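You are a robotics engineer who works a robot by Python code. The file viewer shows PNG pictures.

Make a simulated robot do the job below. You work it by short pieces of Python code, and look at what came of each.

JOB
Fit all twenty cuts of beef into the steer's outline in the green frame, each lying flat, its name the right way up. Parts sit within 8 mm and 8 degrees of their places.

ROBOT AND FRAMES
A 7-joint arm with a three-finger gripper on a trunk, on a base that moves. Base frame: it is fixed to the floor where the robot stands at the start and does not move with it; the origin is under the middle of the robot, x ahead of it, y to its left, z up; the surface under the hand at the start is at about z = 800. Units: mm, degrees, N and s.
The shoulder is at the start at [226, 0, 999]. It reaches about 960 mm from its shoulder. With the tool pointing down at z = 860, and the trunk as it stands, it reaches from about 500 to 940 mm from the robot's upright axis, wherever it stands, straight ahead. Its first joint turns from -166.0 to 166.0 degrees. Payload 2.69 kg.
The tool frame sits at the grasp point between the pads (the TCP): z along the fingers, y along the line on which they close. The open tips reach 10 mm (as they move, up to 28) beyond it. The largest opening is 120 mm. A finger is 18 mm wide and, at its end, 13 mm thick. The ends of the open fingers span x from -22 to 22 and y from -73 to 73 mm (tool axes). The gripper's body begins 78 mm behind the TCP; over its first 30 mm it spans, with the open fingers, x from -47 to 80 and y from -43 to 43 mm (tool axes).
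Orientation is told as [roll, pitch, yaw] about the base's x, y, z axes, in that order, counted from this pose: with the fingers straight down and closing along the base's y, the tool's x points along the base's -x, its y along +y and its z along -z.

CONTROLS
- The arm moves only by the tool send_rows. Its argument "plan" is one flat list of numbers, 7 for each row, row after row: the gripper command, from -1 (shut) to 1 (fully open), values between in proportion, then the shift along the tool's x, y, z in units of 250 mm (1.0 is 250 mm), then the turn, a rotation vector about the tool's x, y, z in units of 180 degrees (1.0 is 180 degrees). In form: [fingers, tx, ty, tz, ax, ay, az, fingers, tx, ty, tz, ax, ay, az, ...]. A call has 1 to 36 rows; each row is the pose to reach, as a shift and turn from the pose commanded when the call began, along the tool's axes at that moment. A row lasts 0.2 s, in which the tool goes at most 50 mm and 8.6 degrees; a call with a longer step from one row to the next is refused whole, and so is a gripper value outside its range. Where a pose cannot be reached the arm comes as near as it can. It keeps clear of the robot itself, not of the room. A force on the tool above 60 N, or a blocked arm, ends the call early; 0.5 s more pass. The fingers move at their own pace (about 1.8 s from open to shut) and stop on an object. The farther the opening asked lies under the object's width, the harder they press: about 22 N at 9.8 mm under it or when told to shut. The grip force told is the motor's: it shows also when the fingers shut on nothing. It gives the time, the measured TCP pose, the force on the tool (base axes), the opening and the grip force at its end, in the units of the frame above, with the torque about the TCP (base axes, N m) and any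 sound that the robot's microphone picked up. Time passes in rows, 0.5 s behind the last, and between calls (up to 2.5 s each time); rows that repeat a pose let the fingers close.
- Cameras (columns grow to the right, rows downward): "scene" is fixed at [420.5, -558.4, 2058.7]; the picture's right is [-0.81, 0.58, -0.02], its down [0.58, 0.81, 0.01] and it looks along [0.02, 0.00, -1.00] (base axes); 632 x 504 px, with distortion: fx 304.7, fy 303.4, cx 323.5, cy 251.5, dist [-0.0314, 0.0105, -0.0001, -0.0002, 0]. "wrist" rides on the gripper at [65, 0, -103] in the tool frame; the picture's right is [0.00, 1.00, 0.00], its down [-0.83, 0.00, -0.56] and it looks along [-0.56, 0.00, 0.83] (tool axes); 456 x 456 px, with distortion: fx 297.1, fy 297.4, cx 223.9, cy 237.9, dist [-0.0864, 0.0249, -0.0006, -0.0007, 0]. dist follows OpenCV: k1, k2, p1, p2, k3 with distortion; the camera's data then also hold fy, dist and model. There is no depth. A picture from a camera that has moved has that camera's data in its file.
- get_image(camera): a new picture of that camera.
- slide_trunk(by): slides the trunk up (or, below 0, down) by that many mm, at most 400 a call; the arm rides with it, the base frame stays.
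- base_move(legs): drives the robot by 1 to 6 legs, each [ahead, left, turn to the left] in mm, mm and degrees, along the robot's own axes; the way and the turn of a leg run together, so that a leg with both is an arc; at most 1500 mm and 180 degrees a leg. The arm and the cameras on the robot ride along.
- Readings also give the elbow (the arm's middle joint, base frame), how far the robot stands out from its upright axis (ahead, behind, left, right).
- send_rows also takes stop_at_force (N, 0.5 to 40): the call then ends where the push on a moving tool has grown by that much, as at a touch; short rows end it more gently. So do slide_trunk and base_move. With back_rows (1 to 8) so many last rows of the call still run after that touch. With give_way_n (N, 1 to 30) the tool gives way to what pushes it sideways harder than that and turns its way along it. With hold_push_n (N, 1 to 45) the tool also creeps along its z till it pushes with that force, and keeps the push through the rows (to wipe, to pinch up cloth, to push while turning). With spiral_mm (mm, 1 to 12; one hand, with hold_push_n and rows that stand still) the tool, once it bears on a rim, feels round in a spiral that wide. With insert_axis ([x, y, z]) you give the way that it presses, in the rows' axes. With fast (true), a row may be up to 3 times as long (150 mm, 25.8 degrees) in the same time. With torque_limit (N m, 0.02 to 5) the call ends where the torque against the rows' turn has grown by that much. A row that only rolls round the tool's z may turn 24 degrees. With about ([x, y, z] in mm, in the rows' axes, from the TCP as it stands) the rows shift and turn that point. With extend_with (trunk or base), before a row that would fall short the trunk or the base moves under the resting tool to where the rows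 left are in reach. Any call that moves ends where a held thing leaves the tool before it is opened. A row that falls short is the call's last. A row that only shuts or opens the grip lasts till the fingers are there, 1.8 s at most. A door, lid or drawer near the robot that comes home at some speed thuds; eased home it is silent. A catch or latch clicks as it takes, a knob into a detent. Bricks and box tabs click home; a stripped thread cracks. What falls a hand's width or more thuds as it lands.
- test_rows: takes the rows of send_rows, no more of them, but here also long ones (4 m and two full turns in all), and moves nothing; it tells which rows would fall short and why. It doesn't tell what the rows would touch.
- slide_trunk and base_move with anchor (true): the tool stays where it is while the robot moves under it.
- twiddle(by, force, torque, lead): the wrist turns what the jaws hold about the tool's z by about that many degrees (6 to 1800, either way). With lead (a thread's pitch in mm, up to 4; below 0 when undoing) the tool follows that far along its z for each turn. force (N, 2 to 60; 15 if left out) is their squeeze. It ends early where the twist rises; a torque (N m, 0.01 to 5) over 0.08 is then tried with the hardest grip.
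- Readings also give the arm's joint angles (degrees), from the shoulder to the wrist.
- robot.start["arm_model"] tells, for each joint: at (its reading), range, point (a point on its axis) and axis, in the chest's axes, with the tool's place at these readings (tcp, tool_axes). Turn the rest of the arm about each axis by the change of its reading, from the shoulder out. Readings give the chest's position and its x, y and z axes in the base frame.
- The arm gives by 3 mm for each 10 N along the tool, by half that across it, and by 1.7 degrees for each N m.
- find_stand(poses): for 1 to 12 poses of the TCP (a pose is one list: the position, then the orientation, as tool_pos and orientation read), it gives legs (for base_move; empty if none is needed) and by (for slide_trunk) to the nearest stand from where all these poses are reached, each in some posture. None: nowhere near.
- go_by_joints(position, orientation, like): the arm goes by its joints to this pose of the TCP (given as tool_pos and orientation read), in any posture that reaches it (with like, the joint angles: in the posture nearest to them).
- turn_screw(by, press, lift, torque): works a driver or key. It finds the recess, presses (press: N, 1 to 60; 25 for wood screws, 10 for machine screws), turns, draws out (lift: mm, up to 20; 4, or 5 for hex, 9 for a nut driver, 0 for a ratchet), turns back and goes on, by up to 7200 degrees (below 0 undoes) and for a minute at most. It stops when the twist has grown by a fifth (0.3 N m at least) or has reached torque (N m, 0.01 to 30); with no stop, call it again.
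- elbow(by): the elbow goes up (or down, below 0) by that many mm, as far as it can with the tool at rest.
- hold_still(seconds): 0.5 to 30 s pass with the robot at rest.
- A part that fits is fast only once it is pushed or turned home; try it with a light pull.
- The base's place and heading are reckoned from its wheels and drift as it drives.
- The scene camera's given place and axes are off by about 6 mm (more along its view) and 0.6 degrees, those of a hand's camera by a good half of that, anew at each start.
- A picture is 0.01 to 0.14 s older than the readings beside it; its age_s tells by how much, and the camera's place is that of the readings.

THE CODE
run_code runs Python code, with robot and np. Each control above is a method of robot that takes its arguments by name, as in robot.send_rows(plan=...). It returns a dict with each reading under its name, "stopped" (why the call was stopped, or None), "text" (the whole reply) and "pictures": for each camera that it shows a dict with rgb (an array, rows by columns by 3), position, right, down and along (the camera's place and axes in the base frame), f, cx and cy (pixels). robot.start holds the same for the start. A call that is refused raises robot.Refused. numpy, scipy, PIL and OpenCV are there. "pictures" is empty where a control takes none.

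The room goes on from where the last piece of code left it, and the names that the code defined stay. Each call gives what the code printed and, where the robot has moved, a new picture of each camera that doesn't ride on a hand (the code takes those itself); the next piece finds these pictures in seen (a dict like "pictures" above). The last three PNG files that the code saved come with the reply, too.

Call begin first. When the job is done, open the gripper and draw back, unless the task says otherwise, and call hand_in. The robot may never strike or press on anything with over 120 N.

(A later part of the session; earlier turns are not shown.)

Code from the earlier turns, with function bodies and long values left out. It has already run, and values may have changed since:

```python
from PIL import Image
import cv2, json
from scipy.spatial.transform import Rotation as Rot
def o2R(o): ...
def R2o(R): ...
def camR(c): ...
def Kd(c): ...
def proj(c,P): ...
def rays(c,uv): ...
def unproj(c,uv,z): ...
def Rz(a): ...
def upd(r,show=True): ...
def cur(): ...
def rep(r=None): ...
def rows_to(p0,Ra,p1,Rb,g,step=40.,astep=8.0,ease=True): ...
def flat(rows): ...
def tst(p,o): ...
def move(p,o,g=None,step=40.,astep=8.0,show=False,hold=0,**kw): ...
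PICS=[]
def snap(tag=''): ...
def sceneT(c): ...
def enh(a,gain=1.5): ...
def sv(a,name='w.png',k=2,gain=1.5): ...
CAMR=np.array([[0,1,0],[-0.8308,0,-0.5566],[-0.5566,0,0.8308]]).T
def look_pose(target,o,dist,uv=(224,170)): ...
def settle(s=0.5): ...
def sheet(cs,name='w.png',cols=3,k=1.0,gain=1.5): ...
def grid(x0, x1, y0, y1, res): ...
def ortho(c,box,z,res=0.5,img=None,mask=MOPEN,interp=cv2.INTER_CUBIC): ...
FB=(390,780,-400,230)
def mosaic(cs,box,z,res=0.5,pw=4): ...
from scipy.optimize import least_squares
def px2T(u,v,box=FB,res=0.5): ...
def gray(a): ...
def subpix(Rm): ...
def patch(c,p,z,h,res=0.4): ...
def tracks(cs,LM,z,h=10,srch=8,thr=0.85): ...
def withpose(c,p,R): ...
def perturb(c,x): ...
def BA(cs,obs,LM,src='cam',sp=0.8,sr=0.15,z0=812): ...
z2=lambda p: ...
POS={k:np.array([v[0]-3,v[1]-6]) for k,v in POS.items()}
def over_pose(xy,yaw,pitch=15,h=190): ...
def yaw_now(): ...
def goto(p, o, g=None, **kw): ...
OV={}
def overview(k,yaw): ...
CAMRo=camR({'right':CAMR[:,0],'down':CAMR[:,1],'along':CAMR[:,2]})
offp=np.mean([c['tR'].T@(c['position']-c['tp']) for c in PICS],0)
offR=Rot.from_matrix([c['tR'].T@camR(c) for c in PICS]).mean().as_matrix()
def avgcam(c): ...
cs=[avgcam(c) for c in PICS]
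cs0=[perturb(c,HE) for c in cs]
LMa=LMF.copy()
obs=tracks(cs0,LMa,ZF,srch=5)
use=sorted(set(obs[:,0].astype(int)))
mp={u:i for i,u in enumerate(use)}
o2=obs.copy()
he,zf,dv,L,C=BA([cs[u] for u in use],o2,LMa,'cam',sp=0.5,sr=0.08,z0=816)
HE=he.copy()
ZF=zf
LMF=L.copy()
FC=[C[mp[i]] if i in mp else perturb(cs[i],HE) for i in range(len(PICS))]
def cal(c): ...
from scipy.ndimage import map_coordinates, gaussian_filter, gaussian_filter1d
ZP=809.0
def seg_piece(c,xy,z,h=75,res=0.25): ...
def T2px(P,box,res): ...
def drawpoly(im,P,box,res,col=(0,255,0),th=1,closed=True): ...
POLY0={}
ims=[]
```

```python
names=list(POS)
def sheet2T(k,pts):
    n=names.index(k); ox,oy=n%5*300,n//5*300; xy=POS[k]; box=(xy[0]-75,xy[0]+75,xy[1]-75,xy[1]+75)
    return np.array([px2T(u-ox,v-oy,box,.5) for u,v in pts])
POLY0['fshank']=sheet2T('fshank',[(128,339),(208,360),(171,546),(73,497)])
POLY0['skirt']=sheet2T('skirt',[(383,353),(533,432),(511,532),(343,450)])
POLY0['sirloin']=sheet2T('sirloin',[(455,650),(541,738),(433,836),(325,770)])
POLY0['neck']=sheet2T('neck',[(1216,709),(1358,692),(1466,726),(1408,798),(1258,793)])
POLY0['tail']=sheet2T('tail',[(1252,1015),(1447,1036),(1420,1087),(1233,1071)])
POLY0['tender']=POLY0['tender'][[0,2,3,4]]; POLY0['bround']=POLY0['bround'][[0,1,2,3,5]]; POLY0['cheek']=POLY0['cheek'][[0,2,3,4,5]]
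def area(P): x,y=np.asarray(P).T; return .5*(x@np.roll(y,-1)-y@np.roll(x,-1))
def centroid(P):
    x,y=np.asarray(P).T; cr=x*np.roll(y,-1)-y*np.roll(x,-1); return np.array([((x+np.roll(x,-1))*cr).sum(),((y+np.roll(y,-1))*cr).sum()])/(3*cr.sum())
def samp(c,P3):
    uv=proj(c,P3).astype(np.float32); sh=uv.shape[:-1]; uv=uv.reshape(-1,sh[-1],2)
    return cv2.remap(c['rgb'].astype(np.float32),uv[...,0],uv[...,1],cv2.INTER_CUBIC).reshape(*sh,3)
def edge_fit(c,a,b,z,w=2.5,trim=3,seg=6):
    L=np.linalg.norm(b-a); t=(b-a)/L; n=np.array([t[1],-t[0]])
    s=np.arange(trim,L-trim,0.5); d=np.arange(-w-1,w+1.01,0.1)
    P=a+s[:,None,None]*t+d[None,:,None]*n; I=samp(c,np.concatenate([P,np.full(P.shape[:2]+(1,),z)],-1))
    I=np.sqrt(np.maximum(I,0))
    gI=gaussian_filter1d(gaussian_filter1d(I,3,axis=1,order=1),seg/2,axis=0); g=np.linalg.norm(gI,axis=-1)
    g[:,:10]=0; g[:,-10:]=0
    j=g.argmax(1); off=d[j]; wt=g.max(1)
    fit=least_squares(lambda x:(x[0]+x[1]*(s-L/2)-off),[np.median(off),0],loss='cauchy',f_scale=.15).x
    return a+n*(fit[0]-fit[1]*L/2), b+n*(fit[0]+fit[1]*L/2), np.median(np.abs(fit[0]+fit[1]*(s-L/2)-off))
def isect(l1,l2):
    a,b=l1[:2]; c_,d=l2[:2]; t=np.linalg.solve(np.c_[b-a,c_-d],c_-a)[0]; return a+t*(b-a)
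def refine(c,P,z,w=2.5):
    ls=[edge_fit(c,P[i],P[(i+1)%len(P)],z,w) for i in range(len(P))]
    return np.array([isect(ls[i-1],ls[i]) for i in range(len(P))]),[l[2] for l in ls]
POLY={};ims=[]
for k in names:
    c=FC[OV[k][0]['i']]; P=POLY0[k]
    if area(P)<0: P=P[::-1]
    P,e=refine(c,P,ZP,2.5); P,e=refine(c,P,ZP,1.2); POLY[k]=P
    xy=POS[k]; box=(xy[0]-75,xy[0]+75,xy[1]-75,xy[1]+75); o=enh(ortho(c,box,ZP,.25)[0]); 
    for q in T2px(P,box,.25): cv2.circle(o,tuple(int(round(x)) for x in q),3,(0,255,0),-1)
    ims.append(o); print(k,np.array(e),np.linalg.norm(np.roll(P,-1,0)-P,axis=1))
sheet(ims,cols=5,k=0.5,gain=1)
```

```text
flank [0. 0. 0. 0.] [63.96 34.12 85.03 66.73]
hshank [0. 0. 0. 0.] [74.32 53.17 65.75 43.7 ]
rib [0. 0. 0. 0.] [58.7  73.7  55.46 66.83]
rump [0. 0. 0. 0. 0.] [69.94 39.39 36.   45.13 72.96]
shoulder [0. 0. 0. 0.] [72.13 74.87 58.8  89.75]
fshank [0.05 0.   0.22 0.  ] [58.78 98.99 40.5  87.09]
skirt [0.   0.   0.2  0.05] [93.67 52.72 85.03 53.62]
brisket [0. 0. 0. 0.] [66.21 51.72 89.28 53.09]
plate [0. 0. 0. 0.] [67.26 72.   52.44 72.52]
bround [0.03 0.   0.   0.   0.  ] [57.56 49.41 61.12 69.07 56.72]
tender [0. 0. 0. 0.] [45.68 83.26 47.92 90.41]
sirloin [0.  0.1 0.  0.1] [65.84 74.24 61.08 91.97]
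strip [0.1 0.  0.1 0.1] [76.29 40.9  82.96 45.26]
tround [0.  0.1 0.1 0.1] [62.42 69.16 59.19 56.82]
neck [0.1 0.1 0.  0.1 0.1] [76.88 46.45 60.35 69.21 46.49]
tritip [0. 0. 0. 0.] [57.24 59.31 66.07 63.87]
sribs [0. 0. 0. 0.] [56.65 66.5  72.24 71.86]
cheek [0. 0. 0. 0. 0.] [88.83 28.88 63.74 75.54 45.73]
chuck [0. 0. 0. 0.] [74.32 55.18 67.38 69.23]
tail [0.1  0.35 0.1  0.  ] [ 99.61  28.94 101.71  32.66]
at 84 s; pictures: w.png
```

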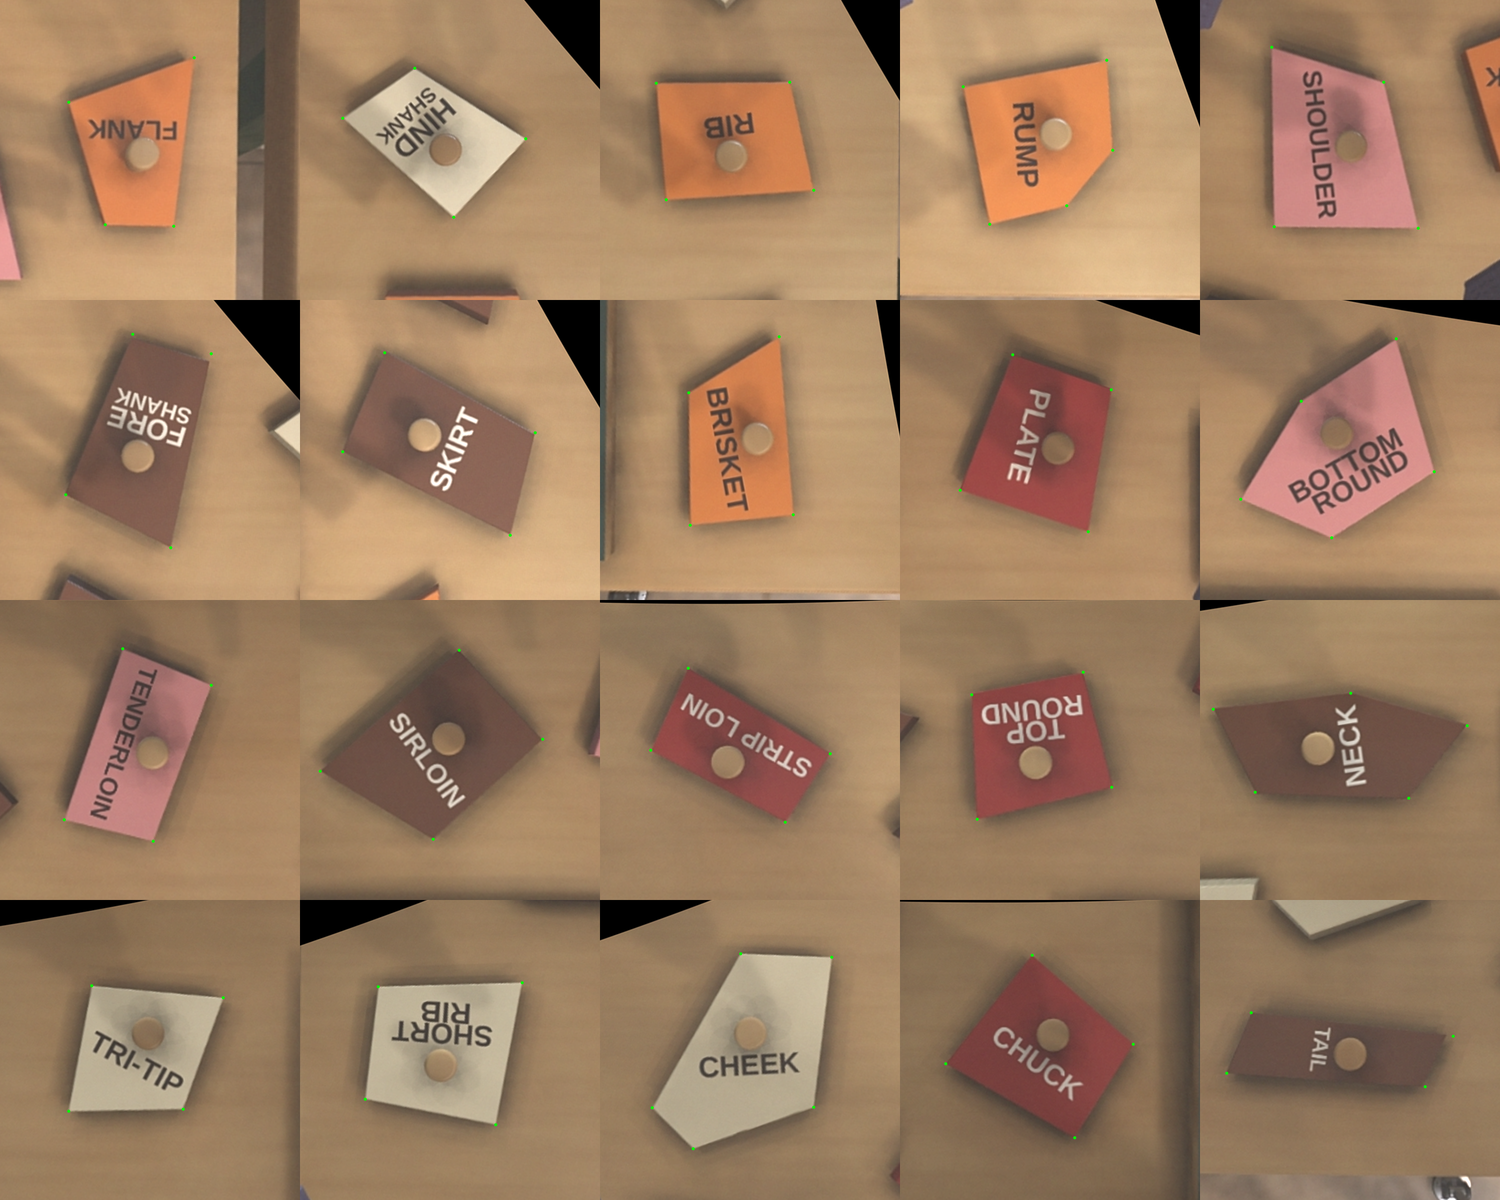

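```python
# top height from lettering seen in two views
def ncc_shift(a,b,k0):
    return subpix(cv2.matchTemplate(b,a[k0:-k0,k0:-k0],cv2.TM_CCOEFF_NORMED))
res=[]
for k in names:
    c0=FC[OV[k][0]['i']]; P=POLY[k]; cen=centroid(P)
    for c in FC:
        if c is c0 or np.linalg.norm(c['position']-np.r_[cen,ZP])>330: continue
        base=c['position'][:2]-c0['position'][:2]
        if np.linalg.norm(base)<70: continue
        # far corner (no side wall seen there)
        i=np.argmax(P@(-base)); p=P[i]
        a,ma,_=patch(c0,p,ZP,12); b,mb,_=patch(c,p,ZP,12)
        if not(ma.all() and mb.all()): continue
        s=ncc_shift(a,b,12)
        if s is None or s[2]<0.93: continue
        d=np.array([-(s[0]-12)*.4,-(s[1]-12)*.4])
        v=(p-c['position'][:2])/(c['position'][2]-ZP)-(p-c0['position'][:2])/(c0['position'][2]-ZP)
        res.append((ZP+d@v/(v@v),np.linalg.norm(v),np.cross(d,v)/np.linalg.norm(v)))
res=np.array(res); print(len(res),np.median(res[:,0]),res[:,0].std(),res[:,2].std()); print(res[:,0])
ims=[]
for k in['fshank','tail','skirt','neck','sirloin','bround']:
    c=FC[OV[k][0]['i']];xy=POS[k]; box=(xy[0]-70,xy[0]+70,xy[1]-70,xy[1]+70); o=enh(ortho(c,box,ZP,.25)[0],2.2); drawpoly(o,POLY[k],box,.25); ims.append(o)
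sheet(ims,cols=3,k=.9,gain=1)
```

```text
6 809.2587021154696 0.9697961453967877 0.31184886355900854
[809.01 810.14 808.38 807.29 809.51 809.87]
at 84 s; pictures: w.png
```

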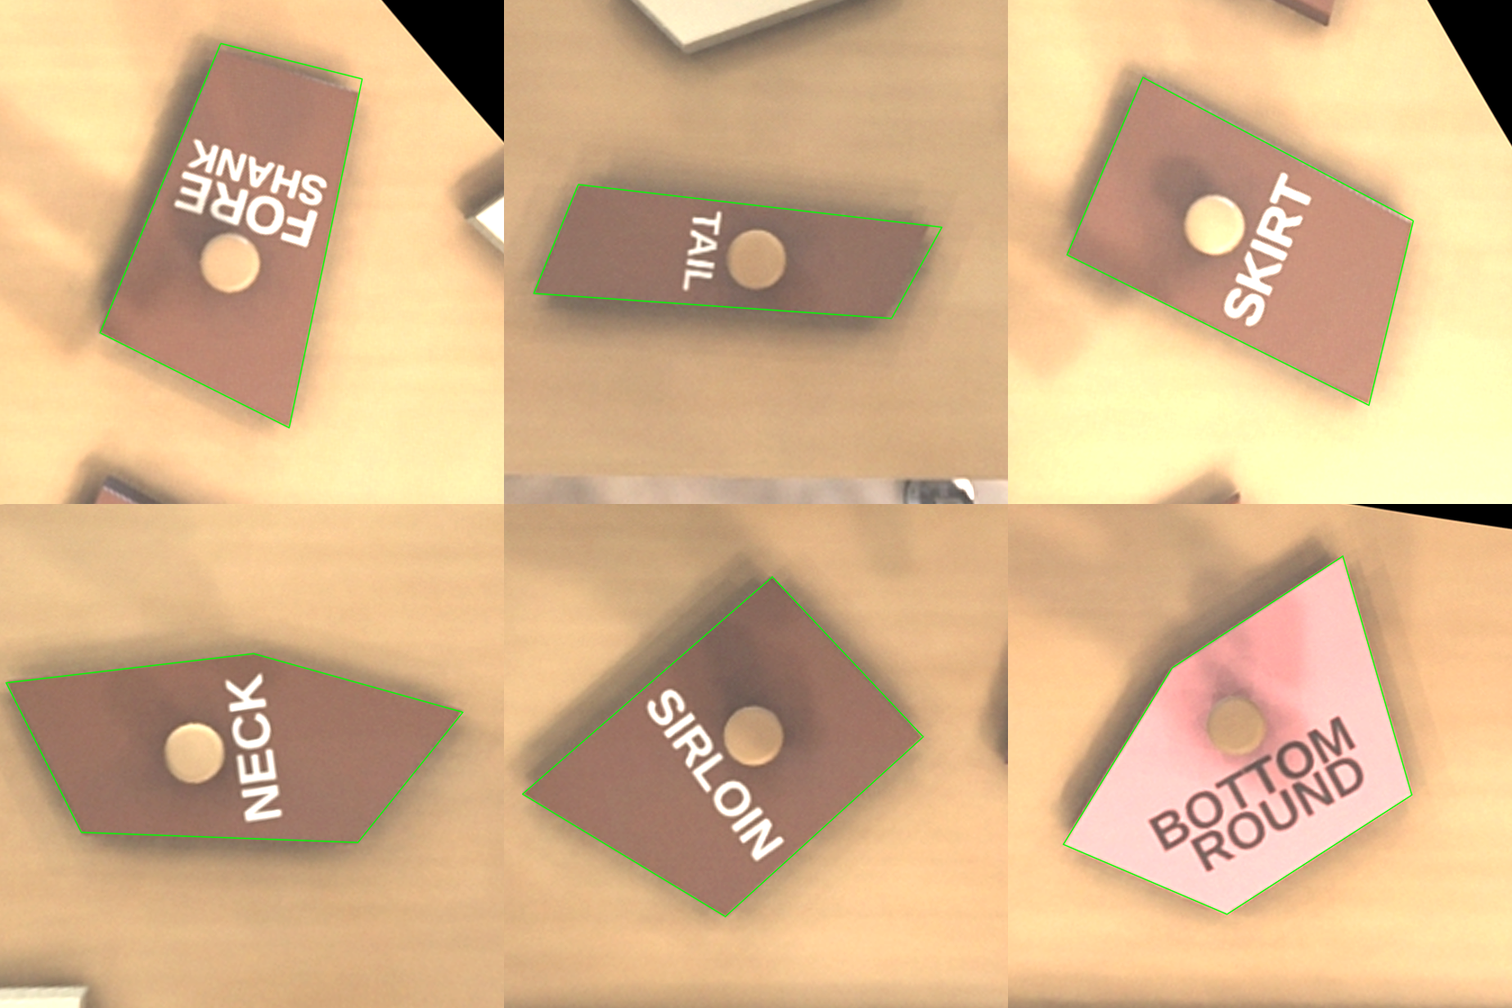

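```python
def f_lum(I): return np.sqrt(np.maximum(I,0))
def f_rg(I): return (30*np.log((I[...,0]+5)/(I[...,1]+5)))[...,None]
def edge_fit(c,a,b,z,w=2.5,trim=3,seg=6,feat=f_lum):
    L=np.linalg.norm(b-a); t=(b-a)/L; n=np.array([t[1],-t[0]])
    s=np.arange(trim,L-trim,0.5); d=np.arange(-w-1,w+1.01,0.1)
    P=a+s[:,None,None]*t+d[None,:,None]*n; I=feat(np.maximum(samp(c,np.concatenate([P,np.full(P.shape[:2]+(1,),z)],-1)),0))
    gI=gaussian_filter1d(gaussian_filter1d(I,3,axis=1,order=1),seg/2,axis=0); g=np.linalg.norm(gI,axis=-1)
    g[:,:10]=0; g[:,-10:]=0
    j=g.argmax(1); off=d[j]
    fit=least_squares(lambda x:(x[0]+x[1]*(s-L/2)-off),[np.median(off),0],loss='cauchy',f_scale=.15).x
    return a+n*(fit[0]-fit[1]*L/2), b+n*(fit[0]+fit[1]*L/2), np.median(np.abs(fit[0]+fit[1]*(s-L/2)-off))
def refine(c,P,z,w=2.5,**kw):
    ls=[edge_fit(c,P[i],P[(i+1)%len(P)],z,w,**kw) for i in range(len(P))]
    return np.array([isect(ls[i-1],ls[i]) for i in range(len(P))]),[l[2] for l in ls]
for k in['fshank','tail','skirt','neck','sirloin']:
    c=FC[OV[k][0]['i']]; P=POLY0[k]; P=P[::-1] if area(P)<0 else P
    P,e=refine(c,P,ZP,2.0,feat=f_rg,seg=12); P,e=refine(c,P,ZP,1.0,feat=f_rg,seg=12); print(k,np.array(e),np.linalg.norm(P-POLY[k],axis=1)); POLY[k]=P
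# rough reading directions (deg, anticlockwise in the robot-view picture)
TA0={'flank':180,'hshank':-135,'rib':-175,'rump':-84,'shoulder':-84,'fshank':165,'skirt':68,'brisket':-78,'plate':-105,'bround':30,'tender':-110,'sirloin':-53,'strip':150,'tround':-177,'neck':97,'tritip':-28,'sribs':178,'cheek':3,'chuck':-38,'tail':-96}
TA={};KNOB={}
def knob_xy(c,P):
    cen=centroid(P); box=(cen[0]-30,cen[0]+30,cen[1]-30,cen[1]+30); o=ortho(c,box,ZK,.2)[0].astype(np.float32)
    gy=gaussian_filter(np.sqrt(o),(2,2,0),order=(1,0,0)); gx=gaussian_filter(np.sqrt(o),(2,2,0),order=(0,1,0))
    th=np.linspace(0,2*np.pi,48,endpoint=False); best=(0,)
    for r in(34,35,36,37,38):
        k=41; Kx=np.zeros((2*k+1,)*2,np.float32); Ky=Kx.copy()
        yy,xx=np.mgrid[-k:k+1,-k:k+1]; rr=np.hypot(xx,yy)+1e-6; ring=np.exp(-(rr-r)**2/2)/r
        S=np.sqrt(sum((cv2.filter2D(gx[...,j],-1,(ring*xx/rr).astype(np.float32))+cv2.filter2D(gy[...,j],-1,(ring*yy/rr).astype(np.float32)))**2 for j in range(3)))
        if S.max()>best[0]: best=(S.max(),r,subpix(S))
    return px2T(best[2][1],best[2][0],box,.2),best[1]*.4
ZK=829
for k in names:
    c=FC[OV[k][0]['i']]; P=POLY[k]; cen=centroid(P); KNOB[k],dia=knob_xy(c,P)
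    box=(cen[0]-60,cen[0]+60,cen[1]-60,cen[1]+60); o=ortho(c,box,ZP,.2)[0].astype(float); g=o[...,1]
    m=np.zeros(g.shape,np.uint8); cv2.fillPoly(m,[T2px(P,box,.2).round().astype(np.int32)],1); m=cv2.erode(m,np.ones((13,13)))
    kc=unproj(c,[proj(c,np.r_[KNOB[k],ZK])],ZP)[0,:2]; cv2.circle(m,tuple(T2px(kc,box,.2).round().astype(int).tolist()),48,0,-1)
    med=np.median(g[m>0]); sg=1 if med<70 else -1
    w=np.clip(sg*(g-med)/ (med*0.5 if sg<0 else 60)-0.45,0,.5)*m
    yy,xx=np.nonzero(w); ww=w[yy,xx]; sc=[]; As=TA0[k]+np.arange(-10,10.01,.1)
    for a in As:
        d=xx*np.sin(np.radians(a))+yy*np.cos(np.radians(a)); h=np.bincount(np.round((d-d.min())*2).astype(int)+20,ww,minlength=1); h=gaussian_filter1d(np.r_[h,np.zeros(20)],4,order=1); sc.append((h**2).sum())
    TA[k]=As[np.argmax(sc)]; print(k,round(TA[k],1),'knob',KNOB[k],round(dia,1),'off',KNOB[k]-cen)
```

```text
fshank [0.   0.2  0.   0.08] [0.44 0.31 4.47 2.03]
tail [0.1  0.1  0.1  0.04] [0.46 1.35 3.6  0.09]
skirt [0.  0.  0.  0.2] [0.47 0.19 1.19 0.46]
neck [0.1 0.  0.1 0.  0.1] [0.85 0.8  0.42 0.5  0.32]
sirloin [0.  0.1 0.  0.4] [1.65 0.19 0.52 1.23]
flank 178.8 knob [ 858.01 -636.31] 14.0 off [-8.51  0.7 ]
hshank -136.9 knob [ 701.54 -593.95] 14.8 off [-5.78 -5.39]
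rib -171.9 knob [ 592.22 -601.07] 13.6 off [-7.66 -1.5 ]
rump -86.6 knob [ 475.11 -602.73] 14.0 off [ 0.51 -8.13]
shoulder -83.7 knob [ 831.73 -532.4 ] 14.4 off [-7.08  4.88]
fshank 162.9 knob [ 704.35 -474.87] 14.4 off [-7.21  2.24]
skirt 66.8 knob [ 599.24 -460.35] 14.4 off [3.26 6.93]
brisket -79.8 knob [ 472.52 -453.96] 14.0 off [ 1.43 -7.82]
plate -104.2 knob [ 878.9  -415.46] 13.6 off [0.75 7.64]
bround 28.8 knob [ 833.26 -287.31] 14.4 off [-13.53   8.54]
tender -109.0 knob [ 869.3  -140.18] 14.0 off [-14.51  10.59]
sirloin -54.3 knob [855.83 -42.59] 14.8 off [ 4.58 -6.14]
strip 150.2 knob [878.5  104.84] 14.8 off [-6.79  3.63]
tround -173.9 knob [847.52 223.75] 14.8 off [-7.88 -1.04]
neck 98.2 knob [858.68 358.51] 14.8 off [-0.82  7.64]
tritip -28.6 knob [726.2  307.81] 14.0 off [-1.01 13.18]
sribs 176.5 knob [772.55 434.85] 13.6 off [14.39  3.93]
cheek 3.1 knob [566.82 418.09] 13.6 off [-6.09 16.51]
chuck -36.7 knob [521.71 276.91] 14.4 off [ 6.35 -4.73]
tail -98.8 knob [464.9 410.7] 14.4 off [-0.92 -8.29]
at 84 s; pictures: none, as the robot has not moved
```

```python
def R2(a): a=np.radians(a); return np.array([[np.cos(a),-np.sin(a)],[np.sin(a),np.cos(a)]])
def best_mosaic(cs,box,z,res=0.25,pw=6):
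    A=0;W=1e-30
    for c in cs:
        o,m,d=ortho(c,box,z,res); m=cv2.erode(m.astype(np.uint8),np.ones((5,5)))
        w=m*(200/d)**pw; A=A+o*w[...,None]; W=W+w
    return (A/W[...,None]).clip(0,255).astype(np.uint8)
goodv=[u for u in use if (obs[:,0]==u).sum()>=2]
MOS=best_mosaic([FC[u] for u in goodv],FB,ZF,.25)
sv(MOS[:, :1300],'m1.png',1,1.6); sv(MOS[:,1220:],'m2.png',1,1.6)
ims=[]
for k in names:
    c=FC[OV[k][0]['i']]; cen=centroid(POLY[k]); X,Y=grid(-70,70,-70,70,.5); Q=np.stack([X,Y],-1)@R2(TA[k]).T+cen
    ims.append(np.clip(samp(c,np.concatenate([Q,np.full(X.shape+(1,),ZP)],-1)),0,255))
sheet(ims,cols=5,k=1)
```

```text
at 84 s; pictures: m1.png, m2.png, w.png
```

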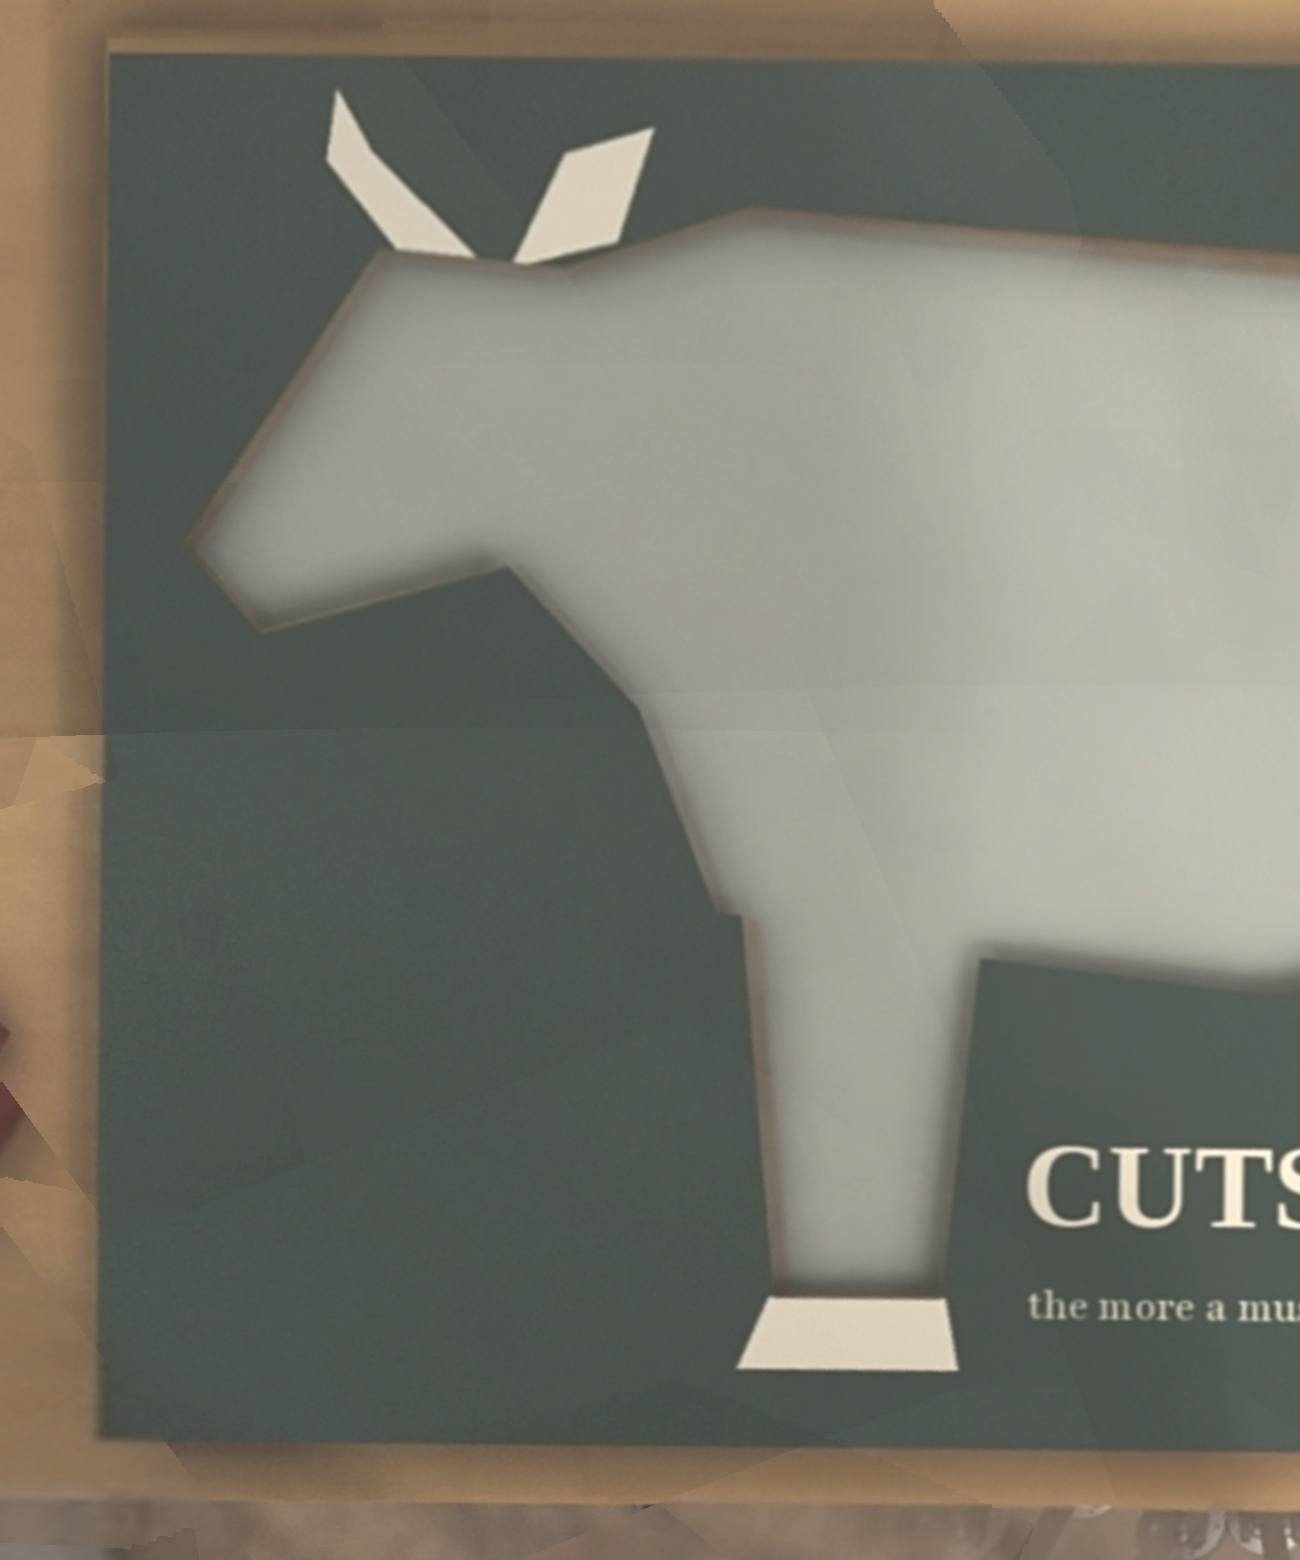

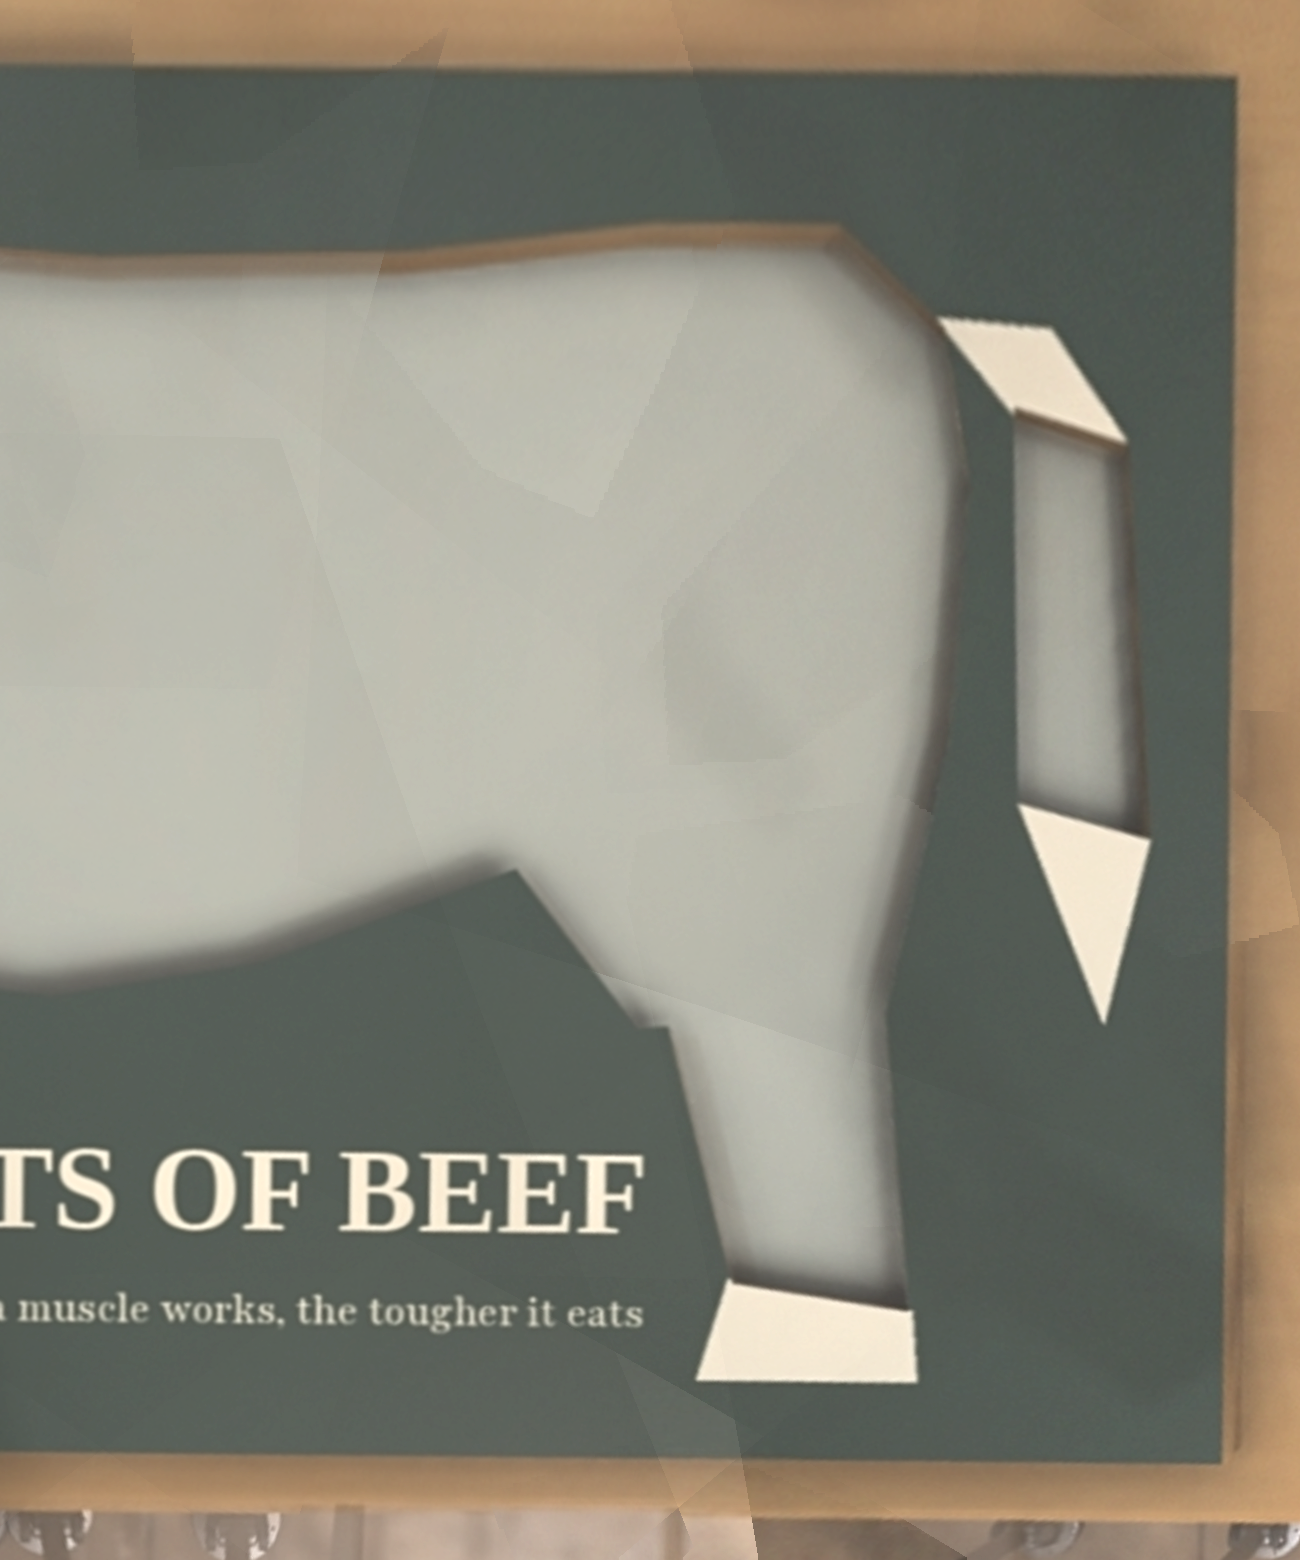

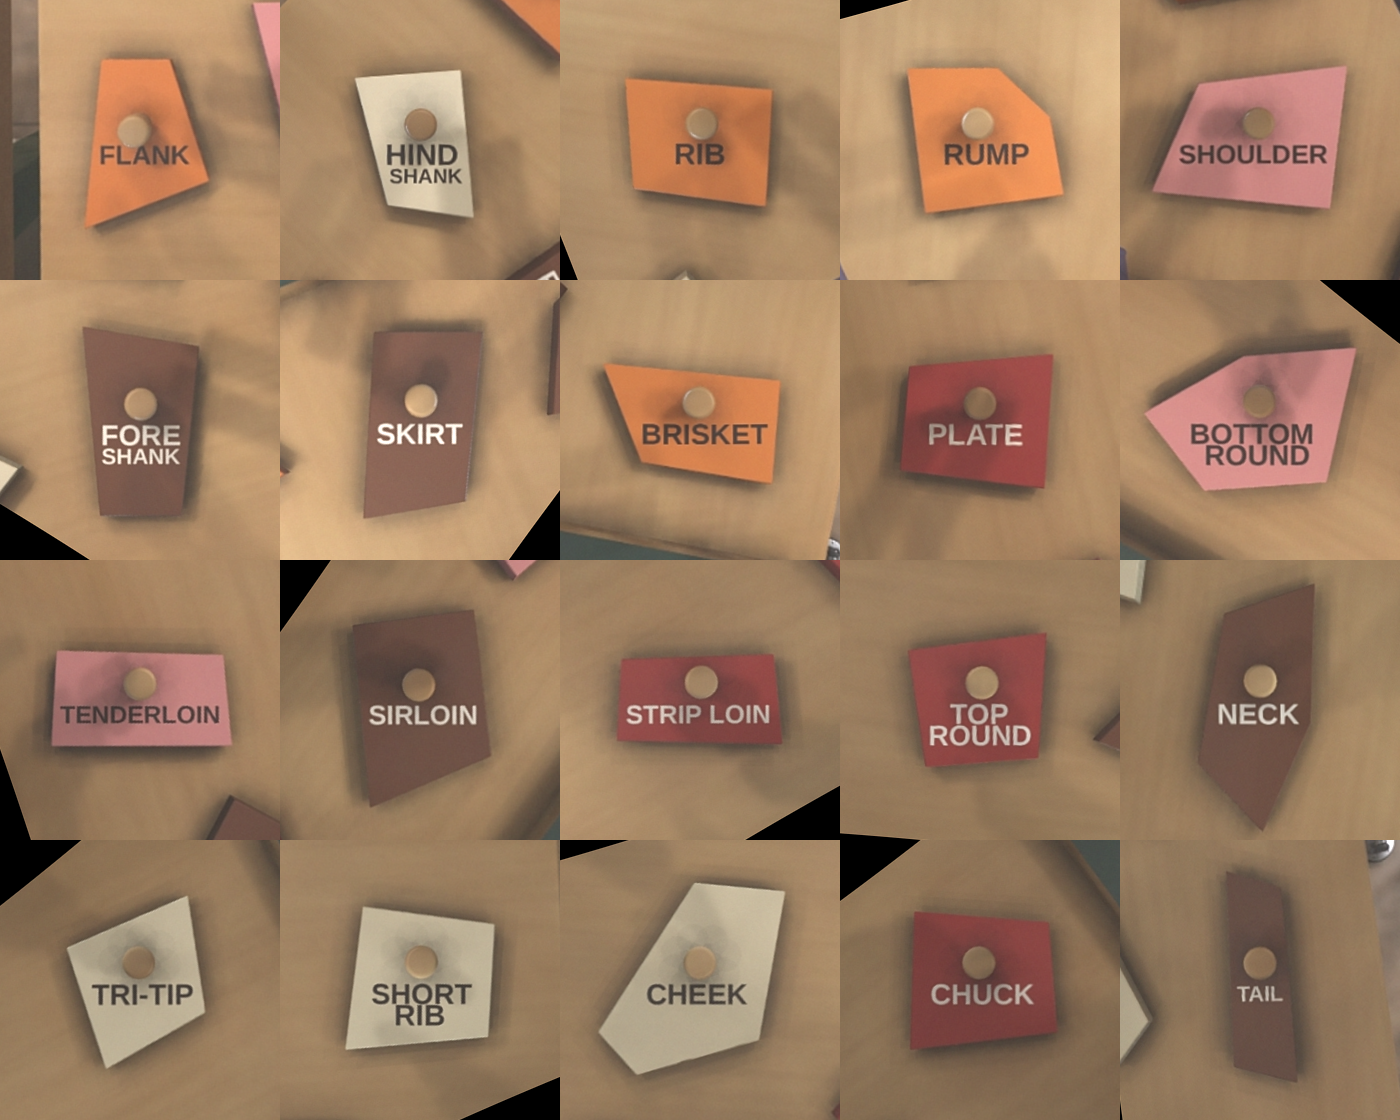

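```python
m2=lambda u,v:(u+1220,v)
OUTpx=[(378,250),(565,268),(750,207),(1040,238),m2(100,255),m2(385,251),m2(650,223),m2(840,225),m2(945,325),m2(968,475),m2(945,745),m2(888,1010),m2(908,1310),m2(730,1278),m2(668,1027),m2(640,1028),m2(516,869),m2(265,957),m2(45,995),(980,958),(944,1297),(772,1297),(743,916),(717,911),(640,708),(508,567),(262,634),(185,543)]
TAILpx=[m2(1015,407),m2(1128,443),m2(1150,839),m2(1018,803)]
FRpx=[(110,53),m2(1238,77),m2(1222,1464),(98,1439)]
toT=lambda L:np.array([px2T(u,v,FB,.25) for u,v in L])
MF=MOS.astype(np.float32)
def mos_edge(a,b,sgn):
    # sgn*n points into the green
    L=np.linalg.norm(b-a); t=(b-a)/L; n=sgn*np.array([t[1],-t[0]])
    if L<12: return a,b,0
    s=np.arange(3,L-3,0.5); d=np.arange(-2.5,2.51,0.05)
    uv=T2px(a+s[:,None,None]*t+d[None,:,None]*n,FB,.25).astype(np.float32); I=cv2.remap(MF,uv[...,0],uv[...,1],cv2.INTER_CUBIC)
    I=gaussian_filter1d(I,4,axis=0); ref=I[:,-12:].mean(1,keepdims=True); D=I-ref
    F=np.sqrt((3*(D[...,0]-D[...,1]))**2+D.mean(-1)**2); g=-gaussian_filter1d(F,4,axis=1,order=1)
    off=[]
    for gi in g:
        pk=[j for j in range(15,len(d)-15) if gi[j]>=gi[j-1] and gi[j]>gi[j+1] and gi[j]>0.4*gi[15:-15].max()]
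        off.append(d[pk[-1]] if pk else 0)
    off=np.array(off); fit=least_squares(lambda x:(x[0]+x[1]*(s-L/2)-off),[np.median(off),0],loss='cauchy',f_scale=.15).x
    return a+n*(fit[0]-fit[1]*L/2), b+n*(fit[0]+fit[1]*L/2), np.median(np.abs(fit[0]+fit[1]*(s-L/2)-off))
def mos_refine(P,sgn):
    ls=[mos_edge(P[i],P[(i+1)%len(P)],sgn) for i in range(len(P))]; out=[]
    for i in range(len(P)):
        q=isect(ls[i-1],ls[i]); m=(ls[i-1][1]+ls[i][0])/2
        out.append(q if np.linalg.norm(q-m)<3 else m)
    print(np.array([l[2] for l in ls]),np.linalg.norm(np.array(out)-P,axis=1)); return np.array(out)
OUT=toT(OUTpx)[::-1]; TL=toT(TAILpx)[::-1]; FR=toT(FRpx)[::-1]; print(area(OUT),area(TL))
OUT=mos_refine(OUT,1); TL=mos_refine(TL,1); FR=mos_refine(FR,-1)
print(FR,np.linalg.norm(np.roll(FR,-1,0)-FR,axis=1))
FO=FR.mean(0); d=(FR[3]-FR[2]+FR[0]-FR[1]); FA=np.degrees(np.arctan2(-d[0],d[1])); print(FO,FA)
T2F=lambda P:(np.asarray(P)-FO)@R2(FA)
OUTF,TLF,FRF=T2F(OUT),T2F(TL),T2F(FR)
SH={k:(POLY[k]-centroid(POLY[k]))@R2(TA[k]) for k in names}
print(sum(area(SH[k]) for k in names if k!='tail'),area(OUT),area(SH['tail']),area(TL), sum(np.linalg.norm(np.roll(SH[k],-1,0)-SH[k],axis=1).sum() for k in names if k!='tail'))
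init={'cheek':(410,440),'neck':(635,440),'chuck':(890,340),'shoulder':(870,600),'brisket':(840,840),'fshank':(860,1100),'rib':(1170,360),'sribs':(1180,620),'plate':(1140,860),'strip':(1470,345),'tender':(1480,540),'skirt':(1400,800),'flank':(1610,780),'sirloin':(1760,420),'tritip':(1800,700),'rump':(2020,365),'tround':(2050,620),'bround':(1970,890),'hshank':(2020,1150),'tail':(2298,620)}
PL={k:np.r_[T2F(px2T(*v,FB,.25)),0] for k,v in init.items()}
def place(k,x): return SH[k]@R2(x[2]).T+x[:2]
FBX=(-180,180,-300,300)
def drawlayout(PL,name='l.png'):
    im=np.full((900,1500,3),255,np.uint8)
    for P in(OUTF,TLF,FRF): drawpoly(im,P,FBX,.4,(0,0,0))
    for k,x in PL.items(): drawpoly(im,place(k,x),FBX,.4,(220,0,0)); q=T2px(x[:2],FBX,.4); cv2.putText(im,k,(int(q[0])-30,int(q[1])),0,.6,(0,0,200),1)
    Image.fromarray(im).save(name)
drawlayout(PL)
```

```text
84515.71875 3003.75
[0.1  0.04 0.02 0.04 0.   0.15 0.01 0.09 0.11 0.27 0.34 0.02 0.   0.05 0.01 0.13 0.38 0.09 0.17 0.24 0.18 0.23 0.17 0.14 0.1  0.07 0.05 0.08] [1.54 0.27 0.24 0.39 0.3  0.   0.16 1.09 0.36 2.04 2.17 0.4  0.5  0.   1.3  0.41 2.53 1.96 0.95 1.58 1.84 0.91 0.21 0.2  1.31 0.76 0.5  0.94]
[0.02 0.15 0.07 0.03] [0.08 0.82 0.57 0.52]
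[0.07 0.08 0.38 0.25] [0.98 0.13 1.33 0.45]
[[ 419.84  206.32]
 [ 413.92 -380.5 ]
 [ 759.31 -384.42]
 [ 767.    202.63]] [586.85 345.42 587.09 347.18]
[590.02 -89.  ] -0.6642152971398809
82115.92667712673 85071.70217951015 2840.946061153483 3097.173478577577 5115.0230634814125
at 84 s; pictures: l.png
```

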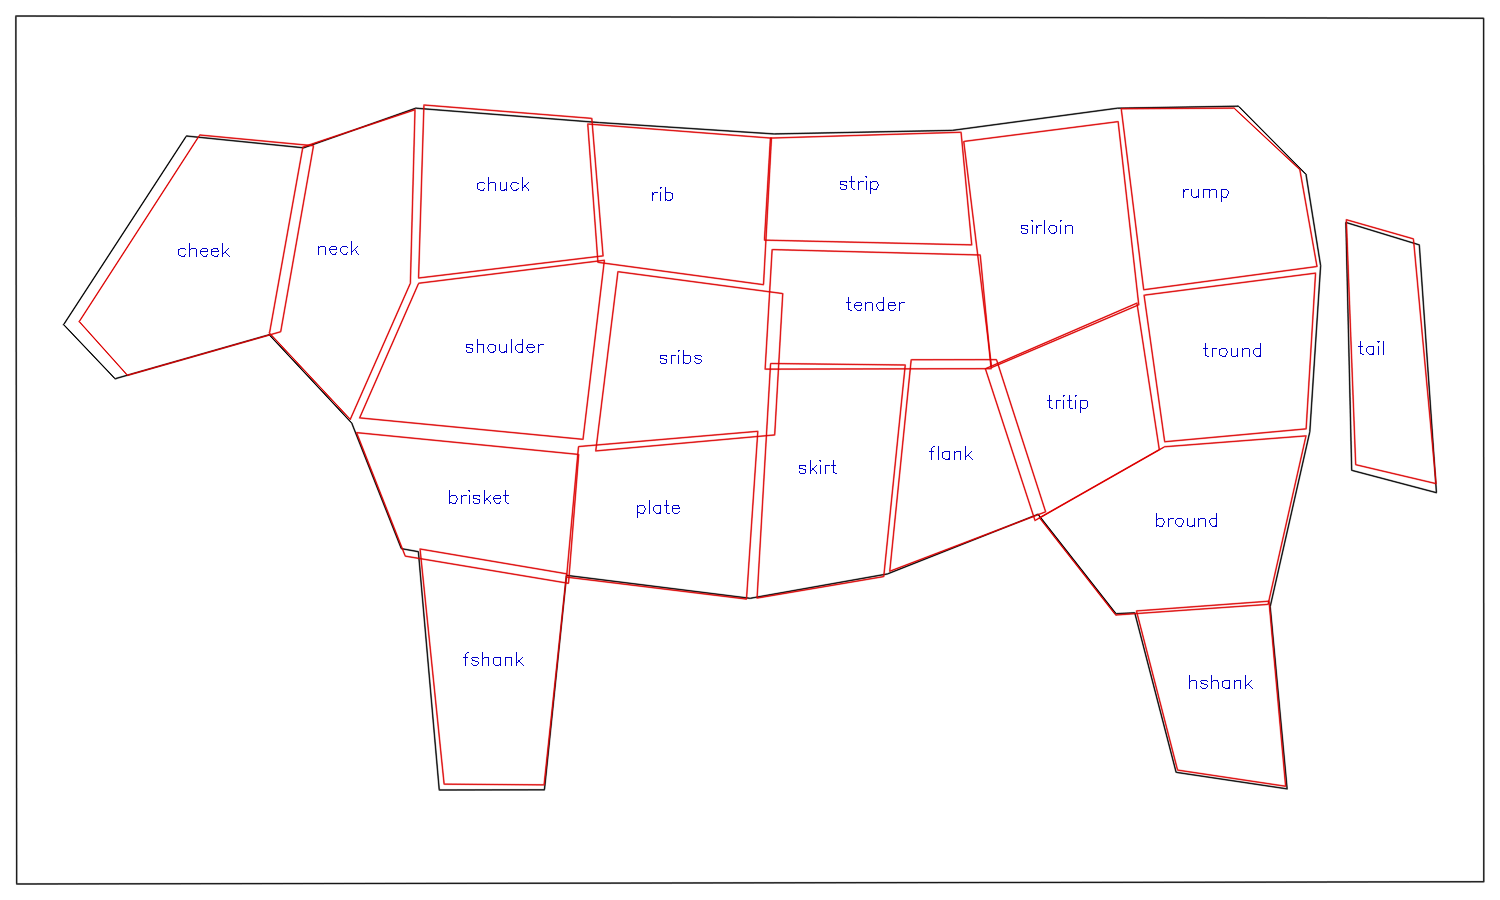

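```python
def edges(P): return [(P[i],P[(i+1)%len(P)]) for i in range(len(P))]
def pairs(PL):
    prs=[]; polys={k:place(k,x) for k,x in PL.items()}; polys['OUT']=OUTF[::-1]; polys['TL']=TLF[::-1]
    ks=list(polys)
    for ia,a in enumerate(ks[:20]):
        for b in ks[ia+1:]:
            if (a=='tail')!=(b=='TL'): continue
            for i,(p,q) in enumerate(edges(polys[a])):
                L=np.linalg.norm(q-p); t=(q-p)/L; n=np.array([t[1],-t[0]])
                for j,(r_,s_) in enumerate(edges(polys[b])):
                    t2=(s_-r_)/np.linalg.norm(s_-r_)
                    if t@t2>-0.99: continue
                    lo,hi=max(0,(s_-p)@t),min(L,(r_-p)@t)
                    if hi-lo<14 or abs(((r_+s_)/2-p)@n)>9: continue
                    prs.append((a,i,b,j,(lo+2)/L,(hi-2)/L))
    return prs
def gaps(PL,prs):
    polys={k:place(k,x) for k,x in PL.items()}; polys['OUT']=OUTF[::-1]; polys['TL']=TLF[::-1]; out=[]
    for a,i,b,j,f0,f1 in prs:
        p,q=polys[a][i],polys[a][(i+1)%len(polys[a])]; r_,s_=polys[b][j],polys[b][(j+1)%len(polys[b])]
        t=(s_-r_)/np.linalg.norm(s_-r_); n=np.array([t[1],-t[0]])
        out.append([(p+(q-p)*f-r_)@n for f in(f0,f1)])
    return np.array(out)
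for it in range(3):
    prs=pairs(PL); wall=np.array([p[2] in('OUT','TL') for p in prs])
    def f(x):
        P={k:x[3*i:3*i+3] for i,k in enumerate(names)}; g=gaps(P,prs)-np.where(wall,x[-1],x[-2])[:,None]
        return np.r_[g.ravel(),x[2:60:3]*0.3]
    s=least_squares(f,np.r_[np.concatenate([PL[k] for k in names]),1,1],loss='soft_l1',f_scale=.3)
    PL={k:s.x[3*i:3*i+3] for i,k in enumerate(names)}
print('gap piece,wall',s.x[-2:],len(prs))
for p,g in zip(prs,gaps(PL,prs)): print(p[:4],g)
for k in names: print(k,PL[k])
drawlayout(PL)
c=OV['rump'][0]; sv(c['rgb'][270:400,60:230],'z.png',7)
```

```text
gap piece,wall [1.2  0.55] 61
('flank', 2, 'skirt', 2) [1.18 1.23]
('flank', 1, 'tender', 3) [1.19 1.16]
('flank', 0, 'tritip', 3) [1.04 1.4 ]
('flank', 3, 'OUT', 16) [0.79 0.22]
('hshank', 1, 'bround', 2) [0.91 0.98]
('hshank', 0, 'OUT', 11) [0.52 0.5 ]
('hshank', 2, 'OUT', 13) [0.5  0.62]
('hshank', 3, 'OUT', 12) [0.24 0.32]
('rib', 0, 'tender', 2) [1.19 1.29]
('rib', 0, 'strip', 1) [0.96 1.35]
('rib', 3, 'sribs', 1) [0.97 1.15]
('rib', 2, 'chuck', 1) [1.28 1.16]
('rib', 1, 'OUT', 3) [0.53 0.26]
('rump', 4, 'sirloin', 1) [1.15 1.48]
('rump', 0, 'tround', 1) [1.33 1.2 ]
('rump', 1, 'tail', 2) [11.11 12.72]
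('rump', 1, 'OUT', 8) [0.21 0.4 ]
('rump', 2, 'OUT', 7) [-0.2  0.7]
('rump', 3, 'OUT', 6) [1.42 0.54]
('shoulder', 3, 'brisket', 2) [1.2  1.29]
('shoulder', 2, 'neck', 2) [1.1  1.16]
('shoulder', 0, 'sribs', 2) [1.14 1.16]
('shoulder', 1, 'chuck', 0) [1.27 1.27]
('fshank', 0, 'brisket', 0) [1.28 1.12]
('fshank', 1, 'OUT', 21) [0.14 1.37]
('fshank', 2, 'OUT', 20) [0.73 0.36]
('fshank', 3, 'OUT', 19) [0.79 0.38]
('skirt', 0, 'plate', 0) [1.11 1.5 ]
('skirt', 3, 'tender', 3) [1.4  0.72]
('skirt', 0, 'sribs', 0) [1.13 1.13]
('skirt', 1, 'OUT', 17) [0.61 0.37]
('brisket', 1, 'plate', 2) [1.2  1.44]
('brisket', 3, 'OUT', 23) [0.69 0.63]
('plate', 1, 'sribs', 3) [1.06 1.07]
('plate', 3, 'OUT', 18) [-0.07  0.58]
('bround', 4, 'tround', 3) [1.42 1.13]
('bround', 0, 'tritip', 0) [0.79 1.27]
('bround', 1, 'OUT', 15) [0.8  0.98]
('bround', 3, 'OUT', 10) [0.61 1.  ]
('tender', 0, 'sirloin', 3) [1.84 1.09]
('tender', 1, 'strip', 2) [1.16 1.07]
('tender', 2, 'sribs', 0) [1.25 1.24]
('sirloin', 3, 'strip', 3) [0.59 1.49]
('sirloin', 0, 'tritip', 2) [1.22 0.97]
('sirloin', 2, 'OUT', 5) [0.66 0.08]
('strip', 0, 'OUT', 4) [-0.1   0.68]
('tround', 2, 'tritip', 1) [1.5 1. ]
('tround', 0, 'OUT', 9) [0.55 0.6 ]
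('neck', 0, 'cheek', 3) [1.18 1.16]
('neck', 3, 'chuck', 3) [1.16 1.31]
('neck', 1, 'OUT', 24) [0.53 0.59]
('neck', 4, 'OUT', 1) [0.88 0.05]
('cheek', 0, 'OUT', 27) [0.45 0.56]
('cheek', 1, 'OUT', 26) [0.84 0.05]
('cheek', 2, 'OUT', 25) [0.56 0.38]
('cheek', 4, 'OUT', 0) [0.38 0.56]
('chuck', 2, 'OUT', 2) [0.6  0.63]
('tail', 0, 'TL', 1) [1.02 2.31]
('tail', 1, 'TL', 0) [0.53 0.75]
('tail', 2, 'TL', 3) [0.25 0.74]
('tail', 3, 'TL', 2) [0.48 0.96]
flank [ -5.07 -80.58   0.19]
hshank [ -96.19 -187.18    0.16]
rib [100.41  26.31   0.44]
rump [ 100.16 -186.74   -0.62]
shoulder [ 37.37 104.05  -0.1 ]
fshank [-87.96 103.44  -0.05]
skirt [ -9.01 -29.31   0.17]
brisket [-17.96 109.7   -0.05]
plate [-24.77  32.89   0.37]
bround [ -29.23 -174.65    0.26]
tender [ 59.25 -50.67   0.2 ]
sirloin [  91.39 -122.19   -0.25]
strip [105.2  -50.26   0.07]
tround [  37.51 -194.33   -0.2 ]
neck [ 77.65 160.71   0.  ]
tritip [  19.76 -133.27   -0.35]
sribs [38.03 30.59  0.13]
cheek [ 76.36 222.57  -0.13]
chuck [101.77  99.44   0.12]
tail [  35.7  -254.77   -0.54]
at 84 s; pictures: l.png, z.png
```

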